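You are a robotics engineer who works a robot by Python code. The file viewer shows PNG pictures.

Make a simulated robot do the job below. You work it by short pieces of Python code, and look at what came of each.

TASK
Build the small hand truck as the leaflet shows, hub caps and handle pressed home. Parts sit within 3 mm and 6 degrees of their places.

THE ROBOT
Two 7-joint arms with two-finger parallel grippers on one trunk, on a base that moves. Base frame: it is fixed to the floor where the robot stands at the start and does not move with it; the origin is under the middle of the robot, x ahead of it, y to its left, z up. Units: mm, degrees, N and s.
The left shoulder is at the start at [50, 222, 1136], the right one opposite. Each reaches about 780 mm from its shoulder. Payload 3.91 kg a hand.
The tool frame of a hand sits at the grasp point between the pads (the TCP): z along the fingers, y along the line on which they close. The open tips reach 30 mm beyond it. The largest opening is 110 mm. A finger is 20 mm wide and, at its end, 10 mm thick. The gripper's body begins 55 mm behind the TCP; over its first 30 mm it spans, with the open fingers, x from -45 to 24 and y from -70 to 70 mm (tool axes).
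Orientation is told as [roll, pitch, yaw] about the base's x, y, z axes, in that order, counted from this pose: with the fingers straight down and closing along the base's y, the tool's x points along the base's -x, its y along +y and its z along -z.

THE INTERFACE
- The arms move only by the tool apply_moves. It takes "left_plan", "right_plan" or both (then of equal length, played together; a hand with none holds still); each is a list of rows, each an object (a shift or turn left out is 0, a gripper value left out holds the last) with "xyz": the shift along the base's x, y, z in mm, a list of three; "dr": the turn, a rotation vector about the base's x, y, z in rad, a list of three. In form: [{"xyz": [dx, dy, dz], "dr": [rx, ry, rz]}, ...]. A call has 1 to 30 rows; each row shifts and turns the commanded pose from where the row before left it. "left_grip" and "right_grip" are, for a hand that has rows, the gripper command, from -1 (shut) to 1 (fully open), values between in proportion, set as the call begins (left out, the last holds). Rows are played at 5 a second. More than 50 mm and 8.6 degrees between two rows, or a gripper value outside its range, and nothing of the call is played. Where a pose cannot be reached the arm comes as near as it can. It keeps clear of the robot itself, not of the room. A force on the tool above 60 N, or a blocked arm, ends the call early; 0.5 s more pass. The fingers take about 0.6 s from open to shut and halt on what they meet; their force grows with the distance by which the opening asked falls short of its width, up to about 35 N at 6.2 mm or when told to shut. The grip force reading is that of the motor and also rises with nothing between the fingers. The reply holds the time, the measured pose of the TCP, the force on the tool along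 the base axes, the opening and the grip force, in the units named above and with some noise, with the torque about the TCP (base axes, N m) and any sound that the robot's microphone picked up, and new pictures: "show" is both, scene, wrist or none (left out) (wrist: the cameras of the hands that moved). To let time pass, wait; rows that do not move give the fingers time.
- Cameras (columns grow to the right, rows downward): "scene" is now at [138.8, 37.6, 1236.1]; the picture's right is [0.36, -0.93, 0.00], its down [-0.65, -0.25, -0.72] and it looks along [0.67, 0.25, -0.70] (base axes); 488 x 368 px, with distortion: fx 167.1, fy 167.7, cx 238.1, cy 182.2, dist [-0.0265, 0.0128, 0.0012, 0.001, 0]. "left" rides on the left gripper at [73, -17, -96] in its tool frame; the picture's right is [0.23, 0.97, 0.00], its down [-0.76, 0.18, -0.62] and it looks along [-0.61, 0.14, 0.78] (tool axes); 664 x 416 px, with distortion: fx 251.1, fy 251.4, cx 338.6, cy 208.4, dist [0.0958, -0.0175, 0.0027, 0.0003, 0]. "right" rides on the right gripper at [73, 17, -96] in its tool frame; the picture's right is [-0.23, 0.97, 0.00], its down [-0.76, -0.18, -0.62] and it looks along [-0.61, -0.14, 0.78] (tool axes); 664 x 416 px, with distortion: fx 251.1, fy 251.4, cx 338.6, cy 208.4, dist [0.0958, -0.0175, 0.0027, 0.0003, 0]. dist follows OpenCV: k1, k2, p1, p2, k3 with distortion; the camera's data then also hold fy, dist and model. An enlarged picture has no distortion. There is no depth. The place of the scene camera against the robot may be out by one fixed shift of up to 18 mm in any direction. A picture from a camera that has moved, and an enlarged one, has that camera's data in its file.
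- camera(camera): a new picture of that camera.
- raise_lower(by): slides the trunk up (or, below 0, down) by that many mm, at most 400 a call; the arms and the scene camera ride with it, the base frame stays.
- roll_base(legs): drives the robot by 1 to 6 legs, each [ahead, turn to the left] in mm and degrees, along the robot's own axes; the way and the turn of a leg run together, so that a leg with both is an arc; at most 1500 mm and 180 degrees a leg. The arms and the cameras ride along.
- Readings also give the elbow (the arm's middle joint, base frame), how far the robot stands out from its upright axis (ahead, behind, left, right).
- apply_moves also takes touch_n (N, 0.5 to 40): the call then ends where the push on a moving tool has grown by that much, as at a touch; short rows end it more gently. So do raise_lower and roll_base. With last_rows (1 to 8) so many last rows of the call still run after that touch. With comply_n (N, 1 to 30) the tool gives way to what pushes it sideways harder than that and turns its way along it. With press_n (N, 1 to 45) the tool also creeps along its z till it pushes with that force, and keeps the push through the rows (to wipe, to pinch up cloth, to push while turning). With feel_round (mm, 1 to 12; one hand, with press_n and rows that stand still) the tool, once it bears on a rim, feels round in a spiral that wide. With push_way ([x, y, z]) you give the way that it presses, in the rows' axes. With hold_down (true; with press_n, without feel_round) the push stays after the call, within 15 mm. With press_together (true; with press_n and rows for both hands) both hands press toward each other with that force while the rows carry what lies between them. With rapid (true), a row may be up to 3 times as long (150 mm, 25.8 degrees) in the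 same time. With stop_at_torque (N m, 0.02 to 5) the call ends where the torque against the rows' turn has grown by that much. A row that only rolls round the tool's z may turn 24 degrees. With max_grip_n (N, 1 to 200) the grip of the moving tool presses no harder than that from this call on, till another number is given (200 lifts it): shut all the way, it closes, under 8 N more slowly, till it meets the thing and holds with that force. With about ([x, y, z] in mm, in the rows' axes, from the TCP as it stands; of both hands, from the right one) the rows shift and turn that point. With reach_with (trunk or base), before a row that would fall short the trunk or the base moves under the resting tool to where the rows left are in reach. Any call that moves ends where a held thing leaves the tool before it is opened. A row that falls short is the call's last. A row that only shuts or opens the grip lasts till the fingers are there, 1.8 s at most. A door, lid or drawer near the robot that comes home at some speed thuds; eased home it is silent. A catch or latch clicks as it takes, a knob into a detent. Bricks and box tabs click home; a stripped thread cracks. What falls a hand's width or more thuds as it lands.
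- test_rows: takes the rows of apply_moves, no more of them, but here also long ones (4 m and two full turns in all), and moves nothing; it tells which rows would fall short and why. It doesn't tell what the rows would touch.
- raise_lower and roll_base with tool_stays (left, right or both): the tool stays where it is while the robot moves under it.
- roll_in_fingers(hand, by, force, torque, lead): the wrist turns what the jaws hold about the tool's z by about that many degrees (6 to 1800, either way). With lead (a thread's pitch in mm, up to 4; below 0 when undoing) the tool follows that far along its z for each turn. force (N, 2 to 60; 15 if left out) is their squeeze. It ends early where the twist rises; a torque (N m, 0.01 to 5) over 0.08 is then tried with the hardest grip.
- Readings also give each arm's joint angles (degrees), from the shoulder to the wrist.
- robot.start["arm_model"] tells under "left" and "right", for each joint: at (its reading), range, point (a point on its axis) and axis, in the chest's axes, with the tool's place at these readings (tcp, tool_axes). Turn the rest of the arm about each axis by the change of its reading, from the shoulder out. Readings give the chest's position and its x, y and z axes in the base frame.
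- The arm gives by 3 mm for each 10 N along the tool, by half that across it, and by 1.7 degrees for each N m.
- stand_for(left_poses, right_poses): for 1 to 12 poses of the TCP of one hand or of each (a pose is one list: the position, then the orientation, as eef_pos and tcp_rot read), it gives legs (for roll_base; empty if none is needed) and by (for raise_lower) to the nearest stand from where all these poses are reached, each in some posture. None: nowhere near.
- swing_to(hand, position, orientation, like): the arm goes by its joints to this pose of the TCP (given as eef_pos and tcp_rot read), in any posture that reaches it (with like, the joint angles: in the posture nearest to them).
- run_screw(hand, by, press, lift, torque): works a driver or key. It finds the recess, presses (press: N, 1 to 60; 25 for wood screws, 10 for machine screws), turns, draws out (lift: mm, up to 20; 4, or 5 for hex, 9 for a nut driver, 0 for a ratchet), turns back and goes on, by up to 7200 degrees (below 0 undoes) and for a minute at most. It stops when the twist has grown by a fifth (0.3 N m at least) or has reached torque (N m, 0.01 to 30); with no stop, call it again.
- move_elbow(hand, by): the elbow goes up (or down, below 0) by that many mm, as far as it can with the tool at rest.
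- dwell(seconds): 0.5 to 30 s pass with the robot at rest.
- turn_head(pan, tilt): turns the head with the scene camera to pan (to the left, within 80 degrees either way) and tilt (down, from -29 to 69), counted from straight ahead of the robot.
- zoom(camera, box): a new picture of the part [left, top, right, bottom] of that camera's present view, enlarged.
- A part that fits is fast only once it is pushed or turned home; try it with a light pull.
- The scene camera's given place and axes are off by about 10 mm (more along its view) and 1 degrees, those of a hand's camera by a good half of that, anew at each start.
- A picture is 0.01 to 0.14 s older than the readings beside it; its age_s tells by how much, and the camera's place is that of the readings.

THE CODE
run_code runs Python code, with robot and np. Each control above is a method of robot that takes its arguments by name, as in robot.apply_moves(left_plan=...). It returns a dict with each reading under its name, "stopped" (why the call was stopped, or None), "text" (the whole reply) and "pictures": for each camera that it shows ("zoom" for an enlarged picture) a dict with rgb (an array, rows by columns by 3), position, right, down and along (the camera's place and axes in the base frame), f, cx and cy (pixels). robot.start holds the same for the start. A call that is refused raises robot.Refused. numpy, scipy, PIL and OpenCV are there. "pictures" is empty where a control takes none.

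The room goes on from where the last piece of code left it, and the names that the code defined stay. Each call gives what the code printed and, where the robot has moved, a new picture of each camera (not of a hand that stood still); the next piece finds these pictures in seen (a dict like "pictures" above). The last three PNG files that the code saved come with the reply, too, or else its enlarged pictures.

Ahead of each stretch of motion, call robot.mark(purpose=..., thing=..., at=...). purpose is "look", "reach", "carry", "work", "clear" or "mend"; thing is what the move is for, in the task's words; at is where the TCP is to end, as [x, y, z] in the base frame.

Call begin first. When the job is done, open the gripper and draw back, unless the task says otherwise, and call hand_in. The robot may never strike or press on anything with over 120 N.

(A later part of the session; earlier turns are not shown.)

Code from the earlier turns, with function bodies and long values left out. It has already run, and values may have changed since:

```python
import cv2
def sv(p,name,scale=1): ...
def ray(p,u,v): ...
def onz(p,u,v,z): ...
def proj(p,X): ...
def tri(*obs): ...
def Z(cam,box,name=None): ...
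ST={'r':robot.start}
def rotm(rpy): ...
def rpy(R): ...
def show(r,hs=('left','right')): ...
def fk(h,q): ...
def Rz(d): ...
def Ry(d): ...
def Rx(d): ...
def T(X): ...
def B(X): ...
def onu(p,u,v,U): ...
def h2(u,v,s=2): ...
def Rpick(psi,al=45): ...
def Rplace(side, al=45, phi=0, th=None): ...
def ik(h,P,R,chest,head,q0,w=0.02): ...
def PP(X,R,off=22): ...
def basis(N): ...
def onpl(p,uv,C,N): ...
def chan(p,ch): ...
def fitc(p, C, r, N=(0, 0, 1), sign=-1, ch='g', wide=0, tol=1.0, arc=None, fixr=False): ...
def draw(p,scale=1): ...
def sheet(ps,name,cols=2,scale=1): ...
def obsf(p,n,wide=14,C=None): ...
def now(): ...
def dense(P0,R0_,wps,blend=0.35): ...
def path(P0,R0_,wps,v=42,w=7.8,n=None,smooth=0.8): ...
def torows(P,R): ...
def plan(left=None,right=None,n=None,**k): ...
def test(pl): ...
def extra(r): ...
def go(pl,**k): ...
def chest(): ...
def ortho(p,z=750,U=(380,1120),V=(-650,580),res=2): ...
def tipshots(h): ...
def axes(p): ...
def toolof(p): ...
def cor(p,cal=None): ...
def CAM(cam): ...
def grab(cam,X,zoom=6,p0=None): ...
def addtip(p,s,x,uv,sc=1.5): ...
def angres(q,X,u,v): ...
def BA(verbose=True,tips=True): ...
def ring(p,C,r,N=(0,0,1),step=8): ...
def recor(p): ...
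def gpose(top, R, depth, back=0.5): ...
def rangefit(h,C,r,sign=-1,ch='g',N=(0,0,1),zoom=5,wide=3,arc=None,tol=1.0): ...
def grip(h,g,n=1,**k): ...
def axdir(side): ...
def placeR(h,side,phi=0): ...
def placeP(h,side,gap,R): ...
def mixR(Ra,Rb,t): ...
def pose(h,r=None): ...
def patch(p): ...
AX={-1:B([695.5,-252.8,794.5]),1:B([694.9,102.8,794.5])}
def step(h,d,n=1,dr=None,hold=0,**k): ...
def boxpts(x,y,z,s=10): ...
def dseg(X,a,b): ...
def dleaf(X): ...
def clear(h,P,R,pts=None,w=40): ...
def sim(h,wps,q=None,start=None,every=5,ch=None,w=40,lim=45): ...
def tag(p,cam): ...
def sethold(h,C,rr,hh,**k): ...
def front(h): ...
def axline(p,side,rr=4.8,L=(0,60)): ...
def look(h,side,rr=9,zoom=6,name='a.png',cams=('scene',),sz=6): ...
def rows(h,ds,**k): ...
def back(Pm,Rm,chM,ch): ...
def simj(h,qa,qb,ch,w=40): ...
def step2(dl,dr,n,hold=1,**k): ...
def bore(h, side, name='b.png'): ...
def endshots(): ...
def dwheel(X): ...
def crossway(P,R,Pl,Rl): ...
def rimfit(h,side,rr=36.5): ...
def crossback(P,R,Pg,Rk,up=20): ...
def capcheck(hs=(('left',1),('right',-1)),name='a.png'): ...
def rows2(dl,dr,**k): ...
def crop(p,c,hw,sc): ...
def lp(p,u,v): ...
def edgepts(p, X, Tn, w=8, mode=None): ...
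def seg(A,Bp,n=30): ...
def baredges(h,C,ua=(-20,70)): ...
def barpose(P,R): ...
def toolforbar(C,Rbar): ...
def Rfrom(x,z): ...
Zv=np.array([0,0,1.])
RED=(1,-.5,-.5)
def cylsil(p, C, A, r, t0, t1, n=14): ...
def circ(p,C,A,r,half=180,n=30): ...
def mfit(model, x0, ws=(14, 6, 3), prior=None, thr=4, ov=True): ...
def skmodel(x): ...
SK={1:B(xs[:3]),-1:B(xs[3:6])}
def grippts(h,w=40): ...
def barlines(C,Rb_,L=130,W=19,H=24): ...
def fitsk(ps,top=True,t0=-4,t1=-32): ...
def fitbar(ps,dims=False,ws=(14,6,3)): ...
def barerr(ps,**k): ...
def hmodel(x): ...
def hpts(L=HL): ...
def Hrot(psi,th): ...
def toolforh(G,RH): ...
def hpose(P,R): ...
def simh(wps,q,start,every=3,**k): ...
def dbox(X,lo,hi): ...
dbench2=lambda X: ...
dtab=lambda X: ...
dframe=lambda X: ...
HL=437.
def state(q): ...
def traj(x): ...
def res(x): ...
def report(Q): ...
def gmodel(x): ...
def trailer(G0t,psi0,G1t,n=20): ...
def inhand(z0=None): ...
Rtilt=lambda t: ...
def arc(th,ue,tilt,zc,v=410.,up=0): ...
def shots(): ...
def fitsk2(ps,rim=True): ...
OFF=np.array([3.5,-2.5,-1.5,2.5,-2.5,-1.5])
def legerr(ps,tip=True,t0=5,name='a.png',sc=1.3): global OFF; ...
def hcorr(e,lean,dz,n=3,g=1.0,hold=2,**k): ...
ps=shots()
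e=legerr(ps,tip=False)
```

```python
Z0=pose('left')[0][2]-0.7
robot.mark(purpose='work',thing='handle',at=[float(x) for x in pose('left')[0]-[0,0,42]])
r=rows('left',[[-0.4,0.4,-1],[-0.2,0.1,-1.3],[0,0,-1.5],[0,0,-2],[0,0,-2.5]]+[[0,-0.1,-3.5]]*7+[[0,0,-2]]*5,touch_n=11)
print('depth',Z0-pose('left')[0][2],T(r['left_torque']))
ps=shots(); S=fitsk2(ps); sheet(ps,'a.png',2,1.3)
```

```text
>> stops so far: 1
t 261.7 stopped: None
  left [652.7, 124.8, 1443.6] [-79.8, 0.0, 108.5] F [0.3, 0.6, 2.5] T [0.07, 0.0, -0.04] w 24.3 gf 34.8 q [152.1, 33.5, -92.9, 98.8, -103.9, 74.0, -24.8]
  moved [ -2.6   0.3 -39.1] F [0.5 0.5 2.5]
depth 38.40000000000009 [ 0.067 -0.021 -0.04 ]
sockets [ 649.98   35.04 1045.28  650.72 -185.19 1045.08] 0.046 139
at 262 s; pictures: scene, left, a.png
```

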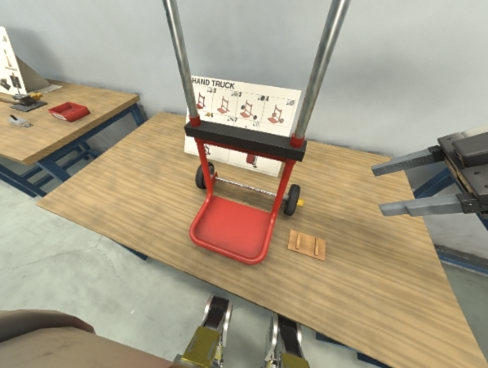

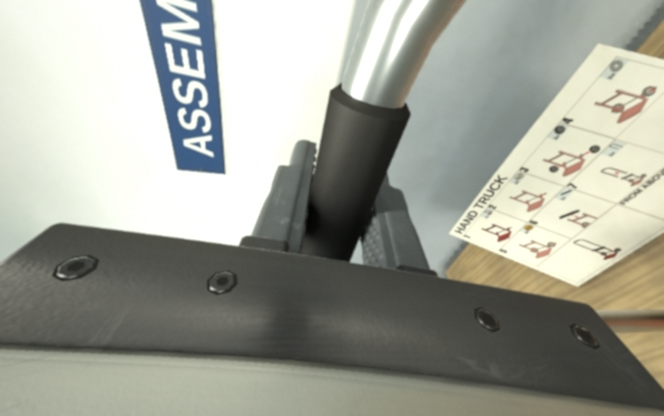

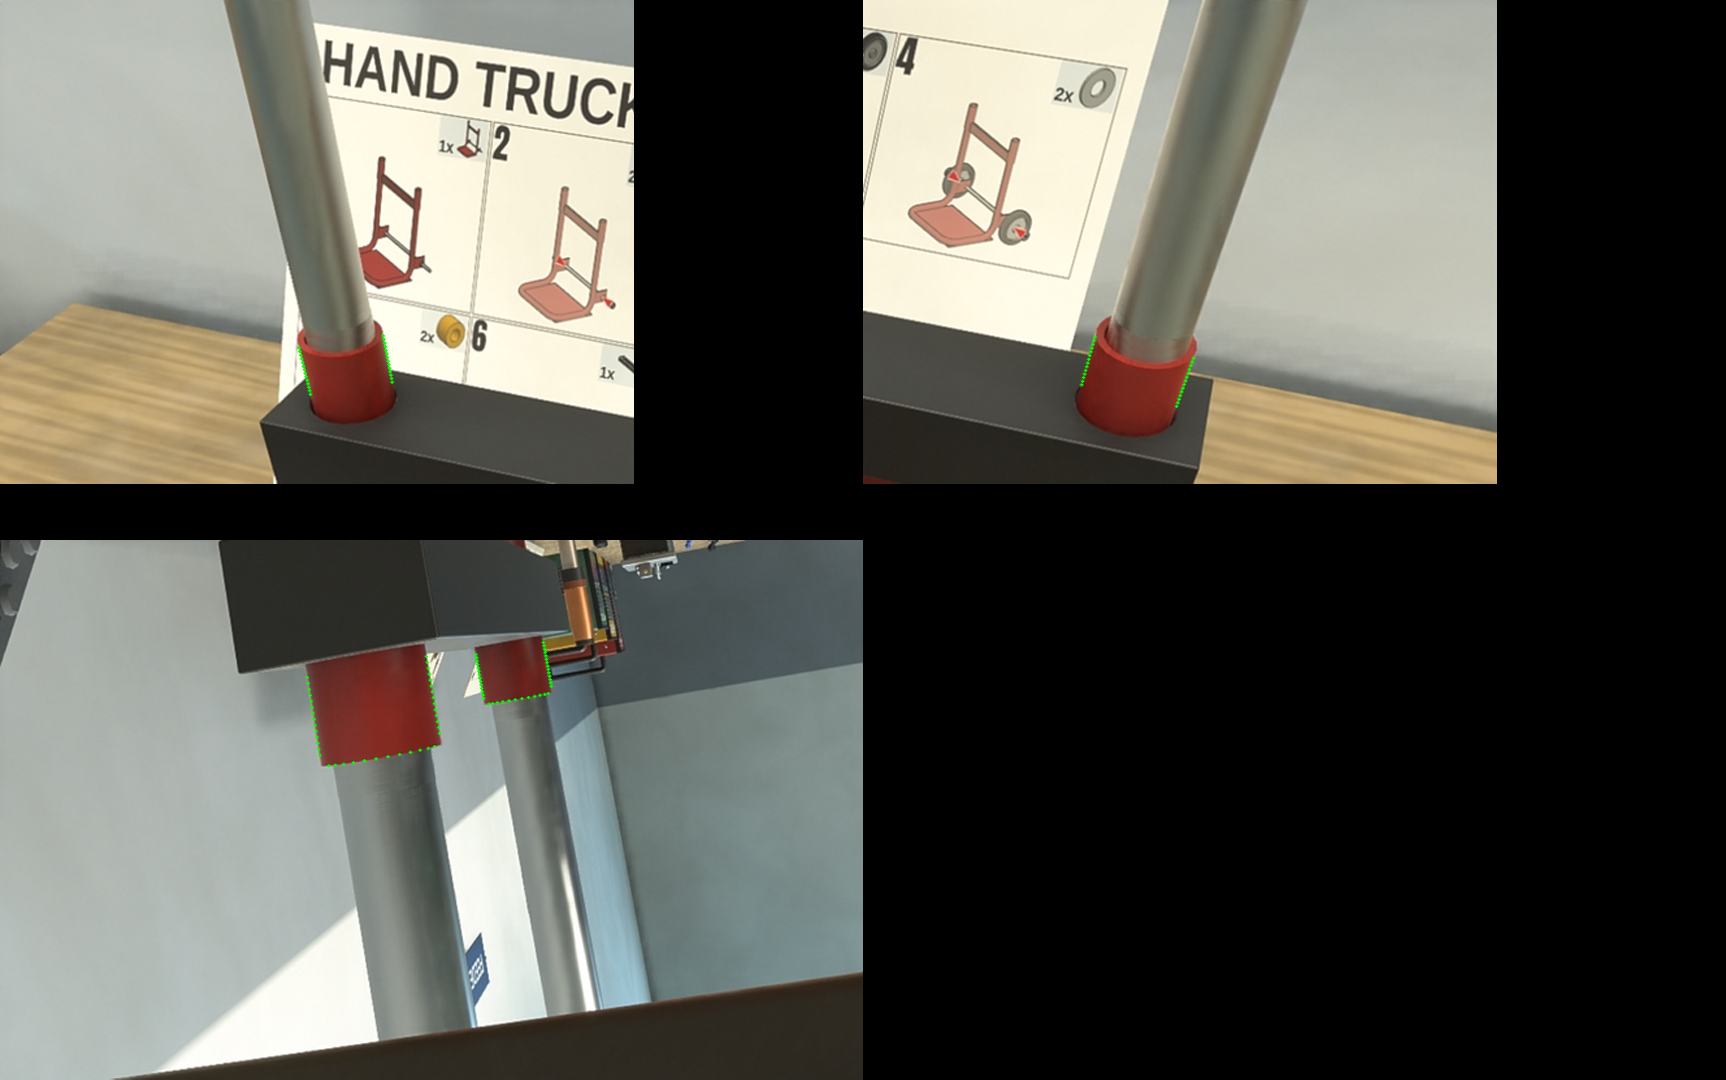

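```python
r=rows('left',[[0,0,-1.1]]*11,touch_n=28)
print('depth',Z0-pose('left')[0][2],T(r['left_torque']))
ps=shots(); S=fitsk2(ps); sheet(ps,'a.png',2,1.3)
```

```text
>> heard: snap
  >> stops so far: 1
  >> stopped in row 11 (left hand): the force on the tool changed by as much as was asked; the commanded pose now lies on the row's line, as far along as the tool got
t 264.6 stopped: stopped in row 11 (left hand): the force on the tool changed by as much as was asked; the commanded pose now lies on the row's line, as far along as the tool got
  left [653.7, 125.8, 1442.8] [-79.3, -0.1, 108.5] F [1.3, -1.8, -3.8] T [-0.02, 0.04, 0.02] w 24.3 gf 34.3 q [151.8, 33.5, -92.7, 98.5, -103.7, 74.3, -25.1]
  moved [ 1.3  0.7 -0.8] F [ 0.7 -2.1 -3.8]
depth 39.200000000000045 [-0.007  0.044  0.02 ]
sockets [ 649.96   35.07 1045.35  650.69 -185.21 1045.14] 0.215 140
at 265 s; pictures: scene, a.png
```

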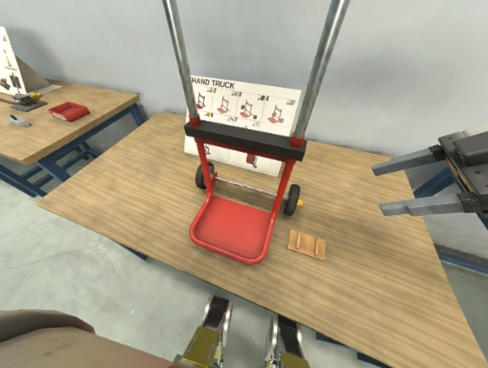

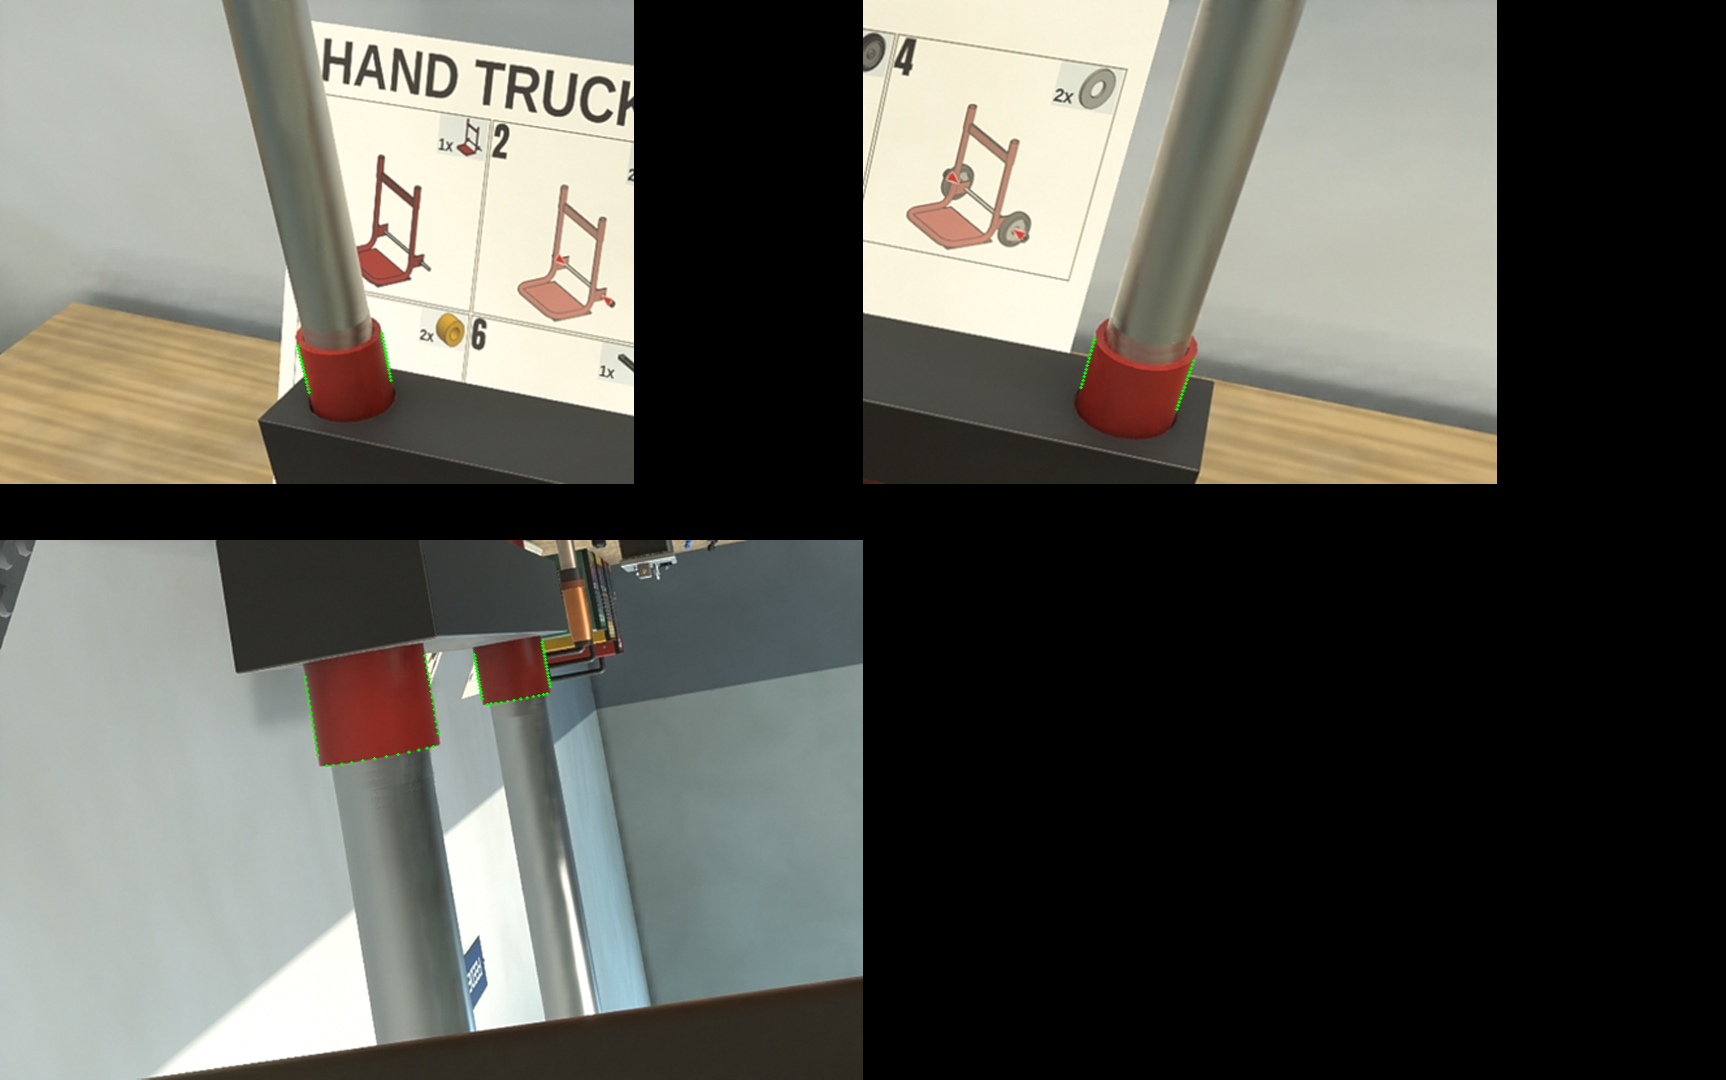

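```python
robot.mark(purpose='work',thing='handle, light pull',at=[float(x) for x in pose('left')[0]+[0,0,3]])
pb=grab('right',SK[-1]+[0,0,3],6)
r=rows('left',[[0,-0.2,1.5],[0,-0.2,1.5]]+[[0,0,0]]*3)
print('depth',Z0-pose('left')[0][2],T(r['left_torque']),r.get('left_mean force'))
ps=shots(); S=fitsk2(ps); sheet([pb,grab('right',SK[-1]+[0,0,3],6)]+ps[:2],'a.png',2,1.3)
```

```text
>> stops so far: 1
t 265.6 stopped: None
  left [654.6, 125.7, 1442.3] [-79.2, -0.1, 108.5] F [-1.5, -0.6, -17.4] T [0.03, -0.01, 0.01] w 24.3 gf 33.9 q [151.8, 33.4, -92.6, 98.4, -103.7, 74.3, -25.1]
  moved [ 0.8 -0.4 -0.5] F [ -1.6  -0.1 -17.4]
depth 39.700000000000045 [ 0.026 -0.018  0.01 ] [-0.9, -0.93, -16.56]
sockets [ 650.89   35.51 1046.08  651.52 -185.21 1045.92] 0.19 139
at 266 s; pictures: scene, a.png
```

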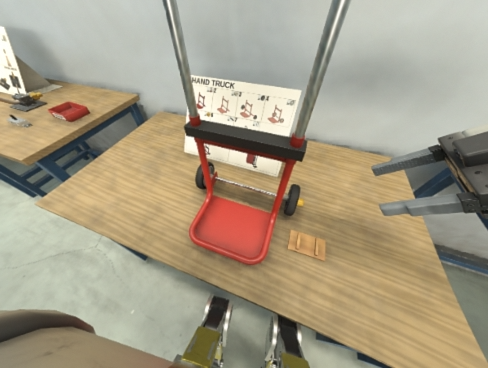

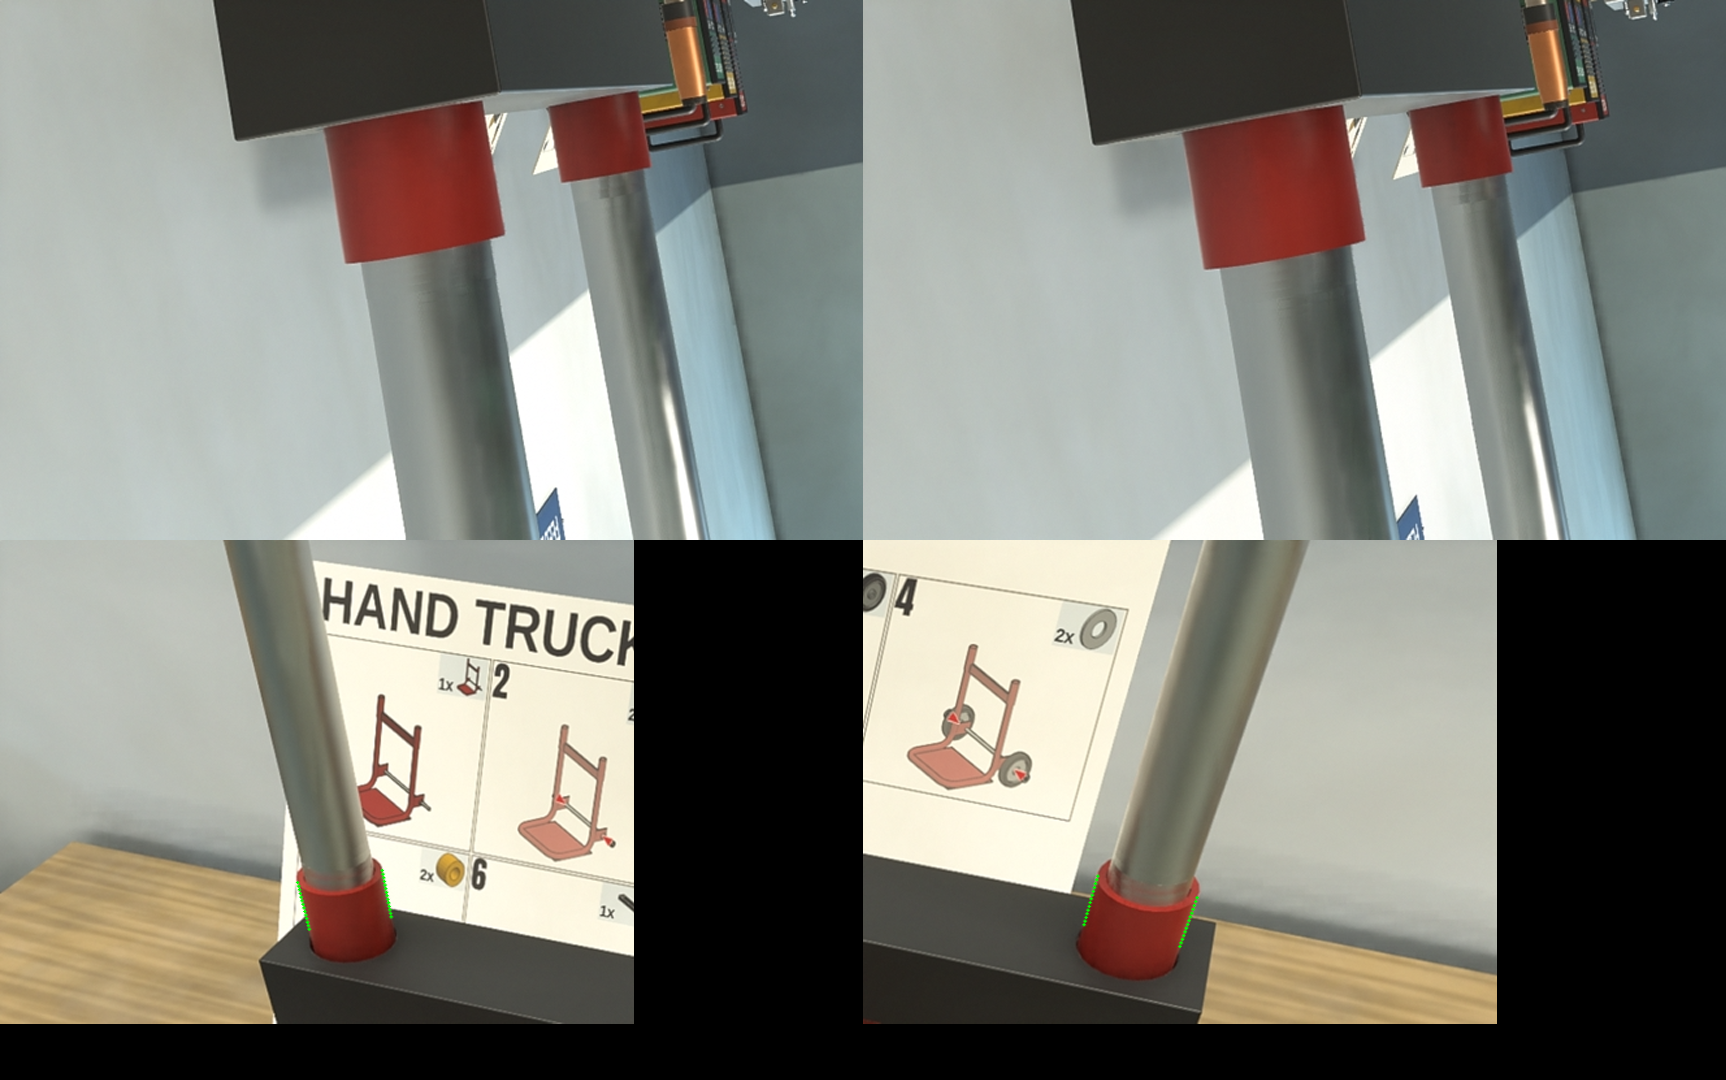

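```python
P,R=pose('left')
robot.mark(purpose='clear',thing='handle',at=[float(x) for x in B([490,40,1440])])
r=rows('left',[[0,0,-2],[0,0,-1.7],[0,0,0]])
if abs(r['left_force'][2])<8:
    r=grip('left',0.3)
    P,R=pose('left')
    w5=[(P-R[:,2]*85,R,26),(B([490,40,1445]),R,36)]
    sim('left',w5,w=70,every=3); pl=plan(left=w5); t=robot.test_rows(**pl)['text']; print(t)
    if r['left_grip_width']>60 and 'every row is in reach' in t: r=go(pl)
ps=shots(); S=fitsk2(ps)
for q in ps: q['ov']=[]
s0=CAM('scene')
sheet([grab('scene',B([650,-75,930]),1.9,p0=s0),grab('right',AX[-1],4),grab('scene',AX[-1]+B([0,30,0]),6,p0=s0),grab('scene',AX[1]-B([0,30,0]),6,p0=s0)],'a.png',2,1.5)
sheet(ps+[grab('right',AX[1]-B([0,45,0]),6)],'b.png',2,1.2)
```

```text
>> stops so far: 1
t 266.3 stopped: None
  left [654.3, 125.3, 1441.5] [-79.3, -0.1, 108.5] F [-0.9, 1.4, -10.4] T [0.07, 0.11, -0.03] w 24.3 gf 34.5 q [151.8, 33.4, -92.5, 98.6, -103.8, 74.4, -25.0]
  moved [-0.4 -0.3 -0.8] F [ -0.4   1.6 -10.4]
sockets [ 650.55   35.56 1046.04  651.2  -185.2  1045.87] 0.232 139
at 266 s; pictures: scene, a.png, b.png
```

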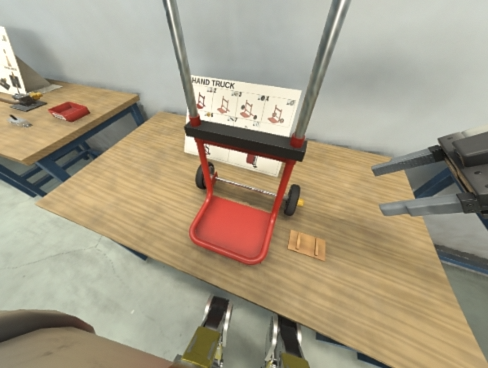

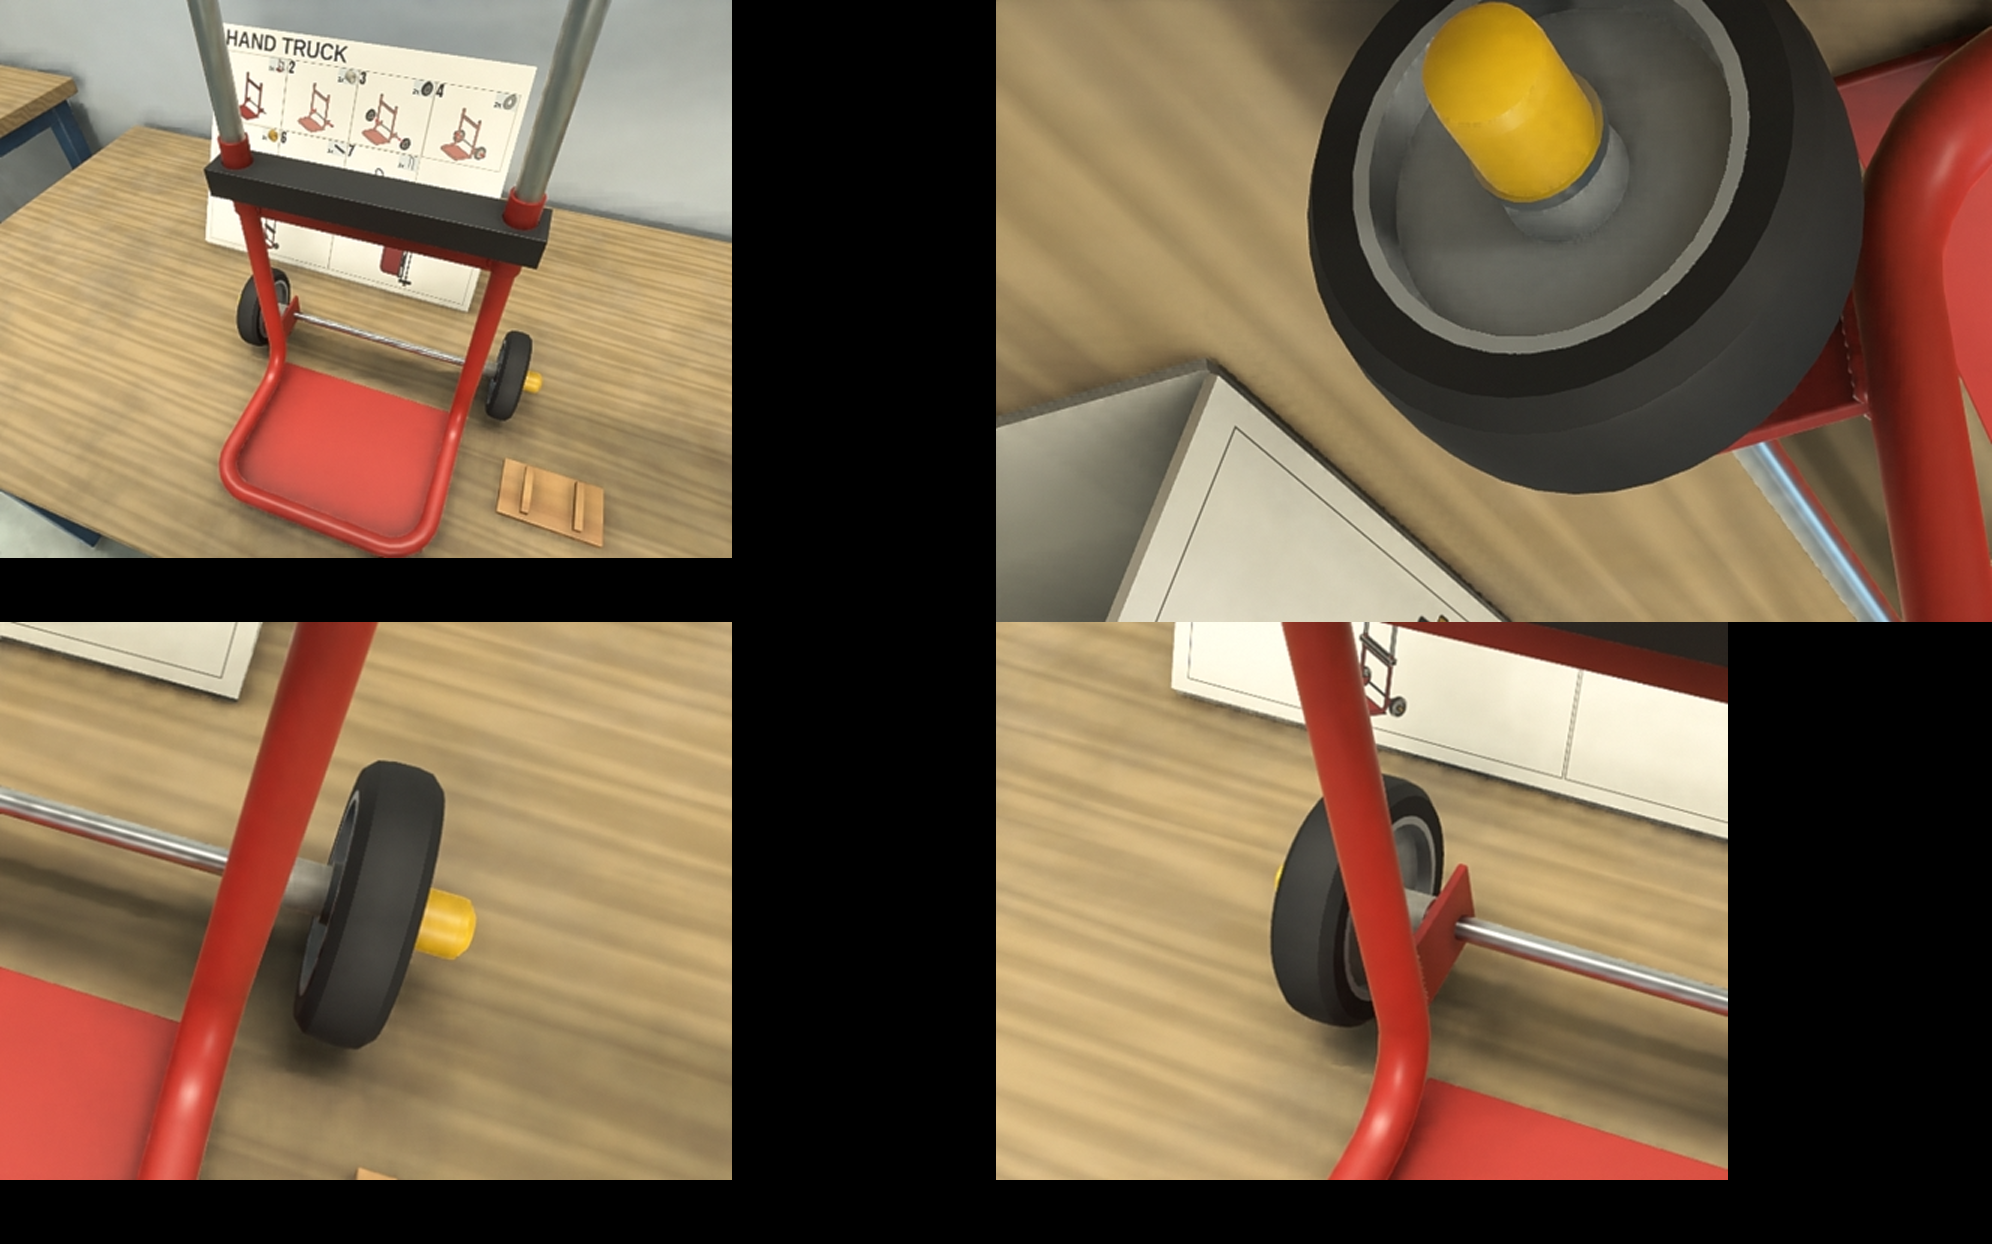

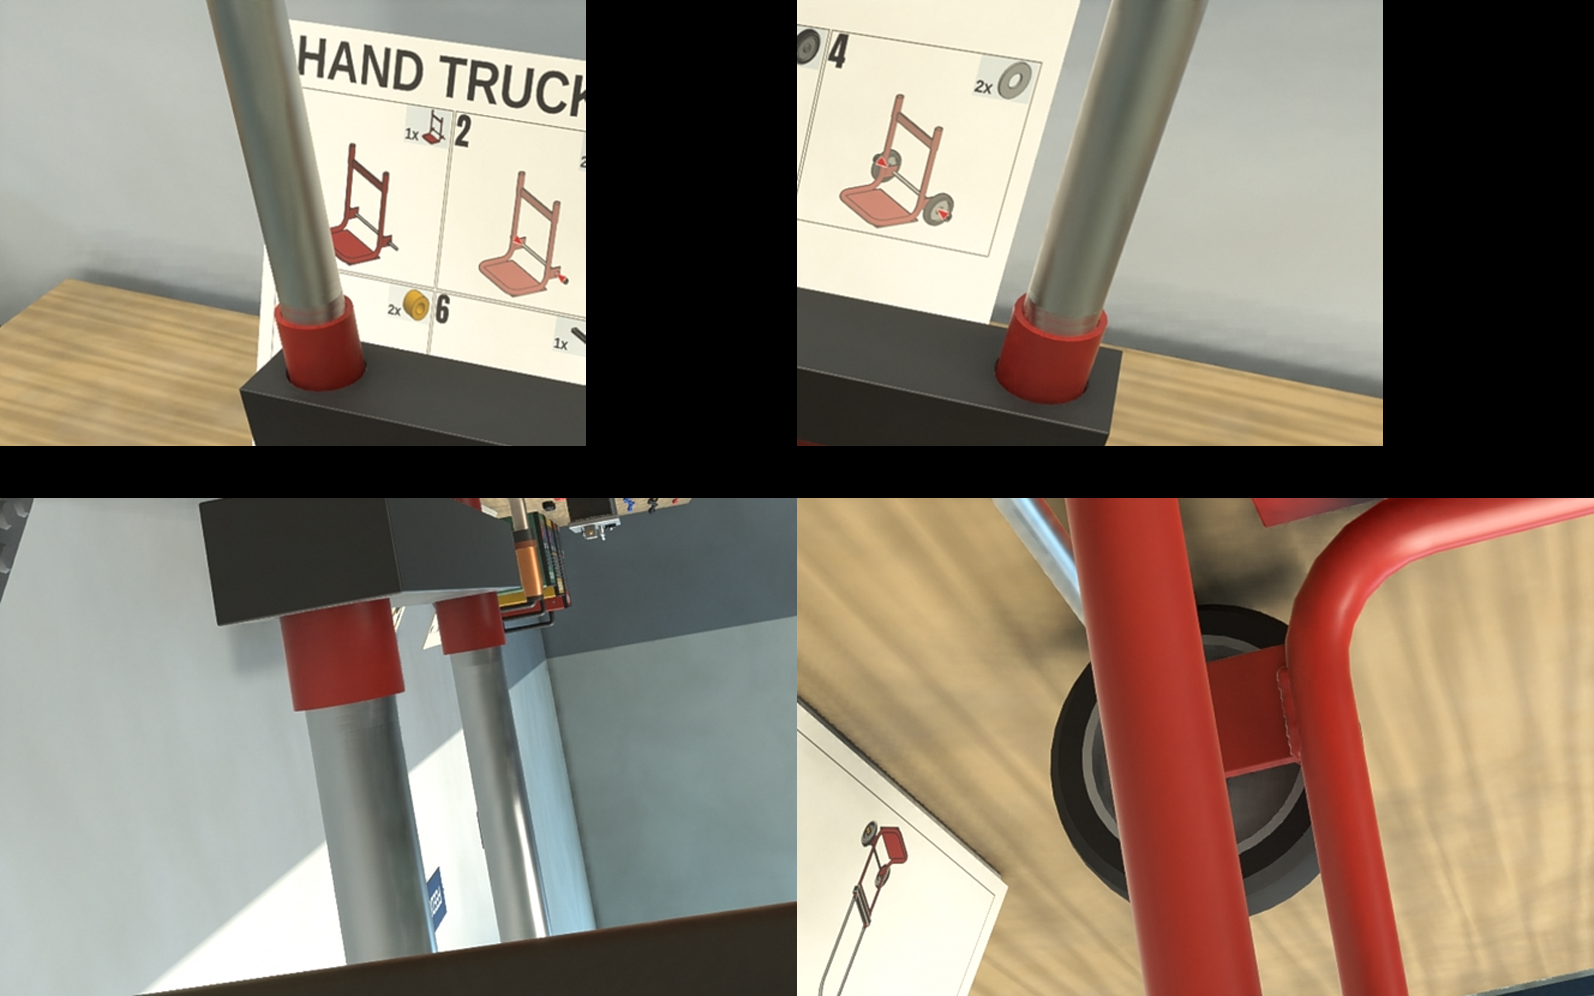

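```python
r=rows('left',[[0,0,-1.7],[0,0,-1.5],[0,0,0]])
if abs(r['left_force'][2])<9:
    r=grip('left',0.3)
    P,R=pose('left')
    w5=[(P-R[:,2]*85,R,26),(B([490,40,1445]),R,36)]
    sim('left',w5,w=70,every=3); pl=plan(left=w5); t=robot.test_rows(**pl)['text']; print(t)
    if r['left_grip_width']>60 and 'every row is in reach' in t: r=go(pl)
ps=shots(); S=fitsk2(ps)
for q in ps: q['ov']=[]
s0=CAM('scene')
sheet([grab('scene',B([650,-75,930]),1.7,p0=s0),ps[2],ps[0],ps[1]],'a.png',2,1.4)
```

```text
>> stops so far: 1
t 267.0 stopped: None
  left [654.2, 125.3, 1441.5] [-79.3, -0.1, 108.5] F [0.9, 2.9, -1.7] T [0.03, 0.29, -0.02] w 24.3 gf 34.2 q [151.7, 33.4, -92.5, 98.6, -103.8, 74.4, -25.0]
  moved [-0.1  0.   0. ] F [ 1.7  2.5 -1.7]
  >> stops so far: 1
t 268.7 stopped: None
  left [655.7, 125.5, 1441.8] [-79.4, -0.1, 108.3] F [0.1, 0.4, 0.1] T [0.04, -0.01, -0.02] w 71.4 gf 0.1 q [151.6, 33.6, -92.5, 98.9, -104.1, 74.2, -24.8]
3 [157.  36. -89. 103. -99.  80. -24.] e0 elbow [ 337.  169. 1366.] wrist [ 418.  -80. 1488.] tcp [ 604.  -76. 1453.]
6 [162.  48. -85. 111. -92.  85. -29.] e0 elbow [ 297.  212. 1338.] wrist [ 354.  -29. 1487.] tcp [ 540.  -25. 1452.]
9 [166.  61. -82. 114. -86.  90. -38.] e0 elbow [ 265.  251. 1290.] wrist [ 303.   37. 1480.] tcp [ 490.   40. 1445.]
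  clear {}
every row is in reach
  >> stops so far: 1
t 271.1 stopped: None
  left [453.4, 182.3, 1441.1] [-79.4, -0.1, 108.3] F [-0.7, 0.0, -0.6] T [0.01, 0.02, 0.0] w 71.4 gf 0.0 q [153.9, 59.9, -67.4, 115.5, -89.2, 96.2, -36.9]
sockets [ 650.17   35.23 1045.12  650.69 -185.23 1045.14] 0.2 139
at 271 s; pictures: scene, left, a.png
```

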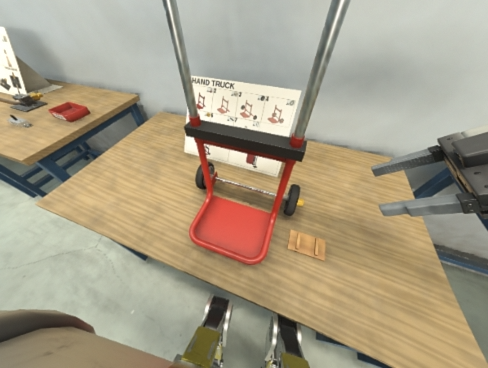

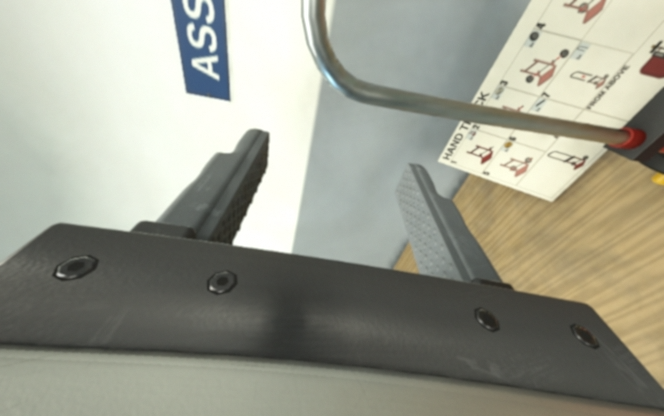

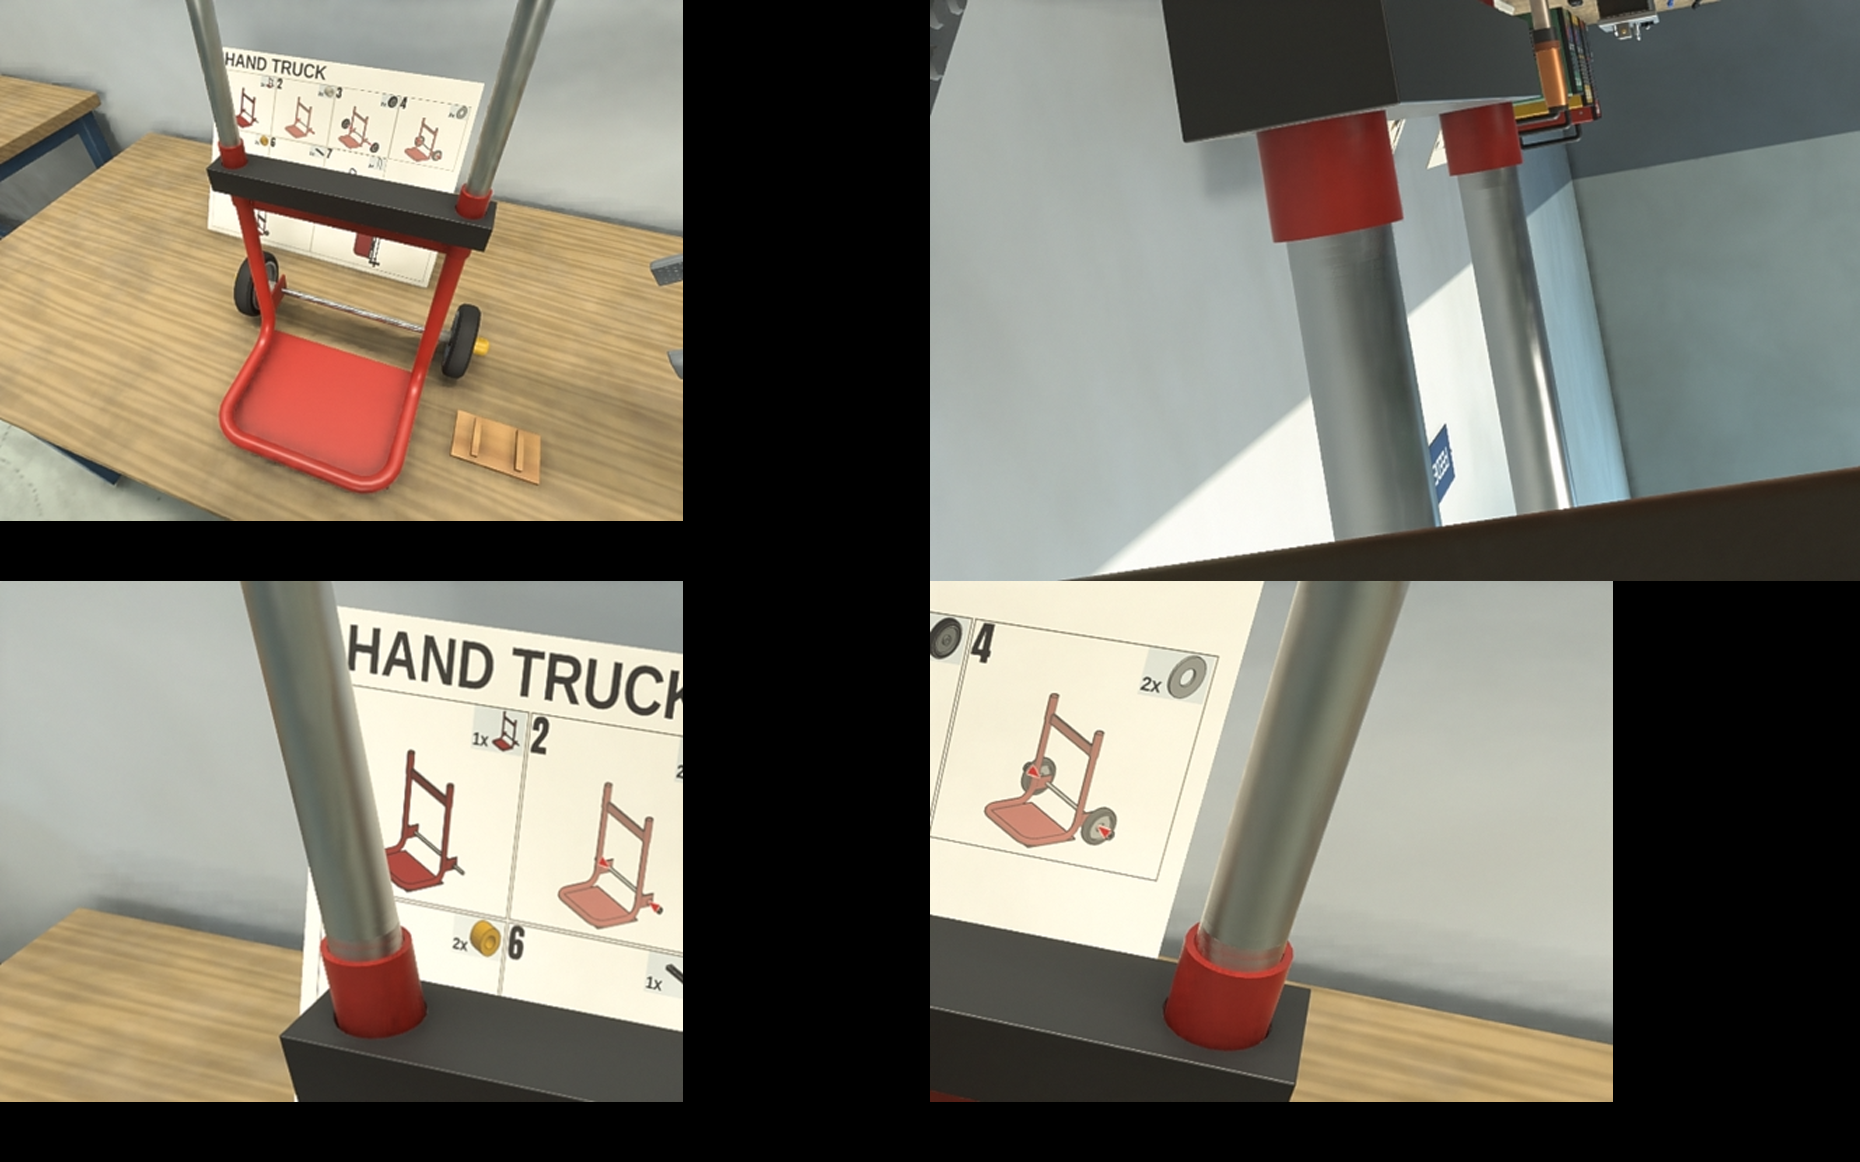

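```python
fin=[grab('left',AX[1],6),grab('scene',AX[1]-B([0,45,0]),6),grab('right',SK[-1]-[0,0,40],5),grab('right',AX[-1],5)]
im=fin[1]; u,v=proj(im,AX[1]-B([0,45,0]))
sheet(fin,'a.png',2,1.4)
sv(cv2.resize(np.ascontiguousarray(im['rgb'][int(v)-90:int(v)+90,int(u)-110:int(u)+110]),None,fx=4,fy=4,interpolation=cv2.INTER_CUBIC),'b.png')
for h in ('left','right'): print(h,T(pose(h)[0]).round(),ST['r'][h+'_grip_width'])
```

```text
left [ 487.   39. 1441.] 71.4
right [ 609. -354. 1021.] 77.2
at 271 s; pictures: a.png, b.png
```

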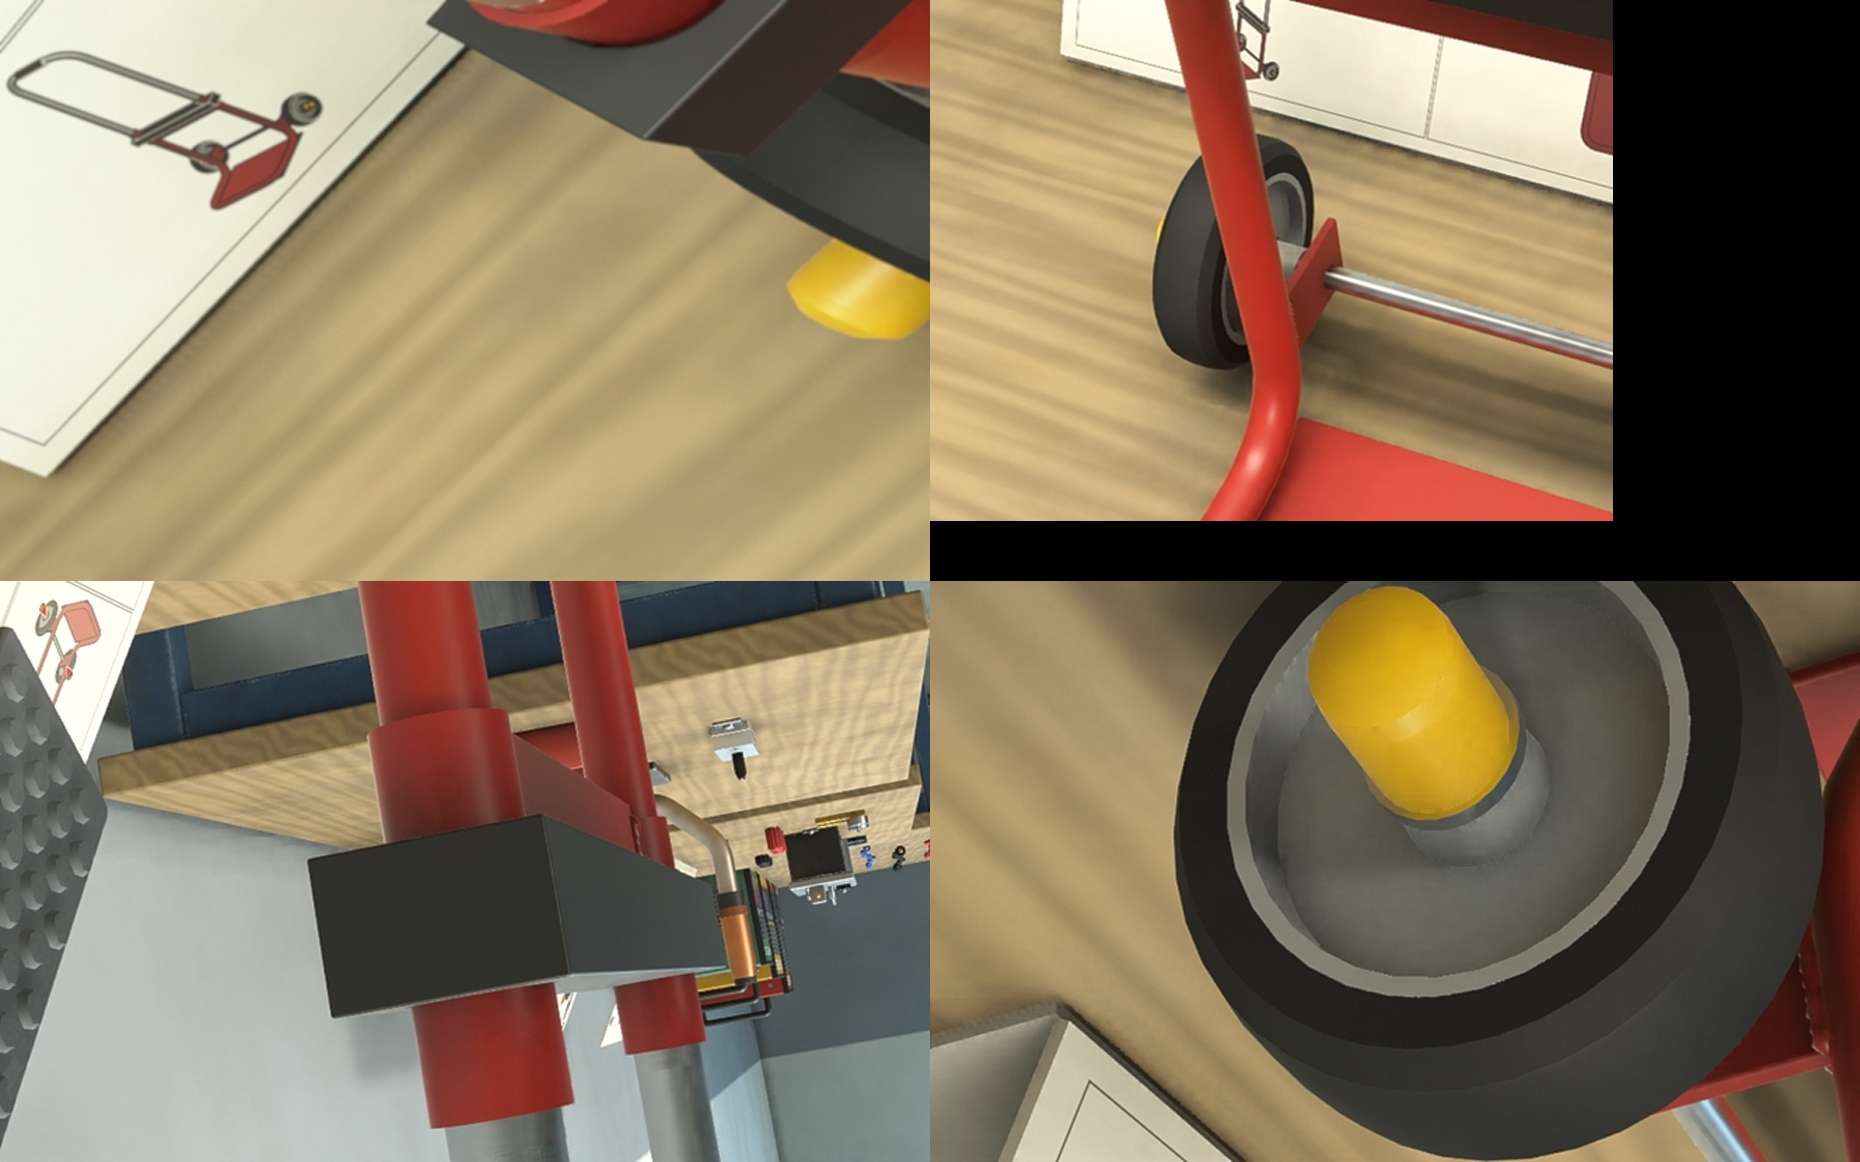

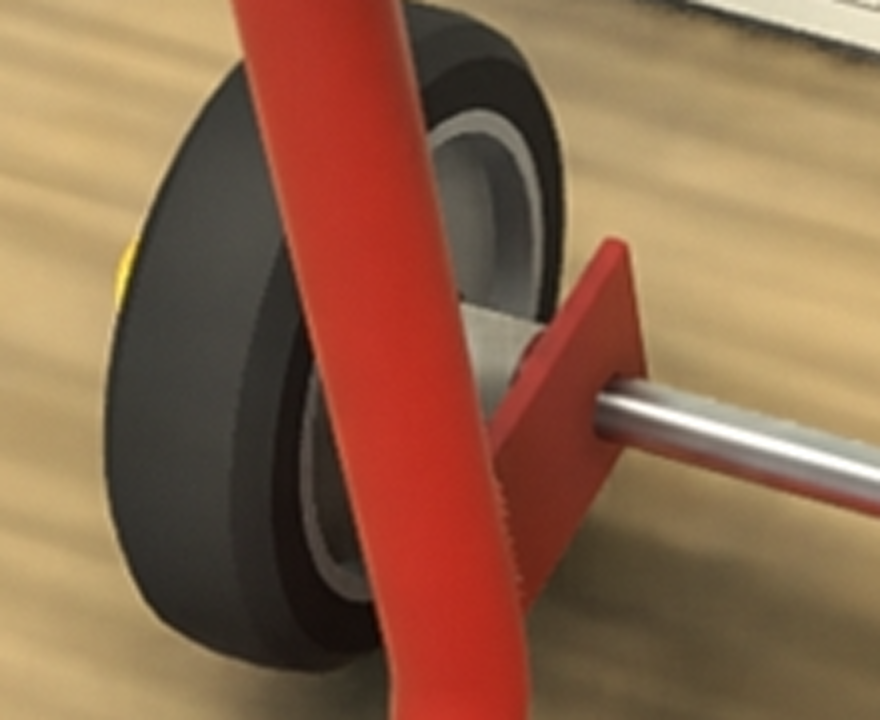

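Request:
hand_in()

```text
Handed in.
```

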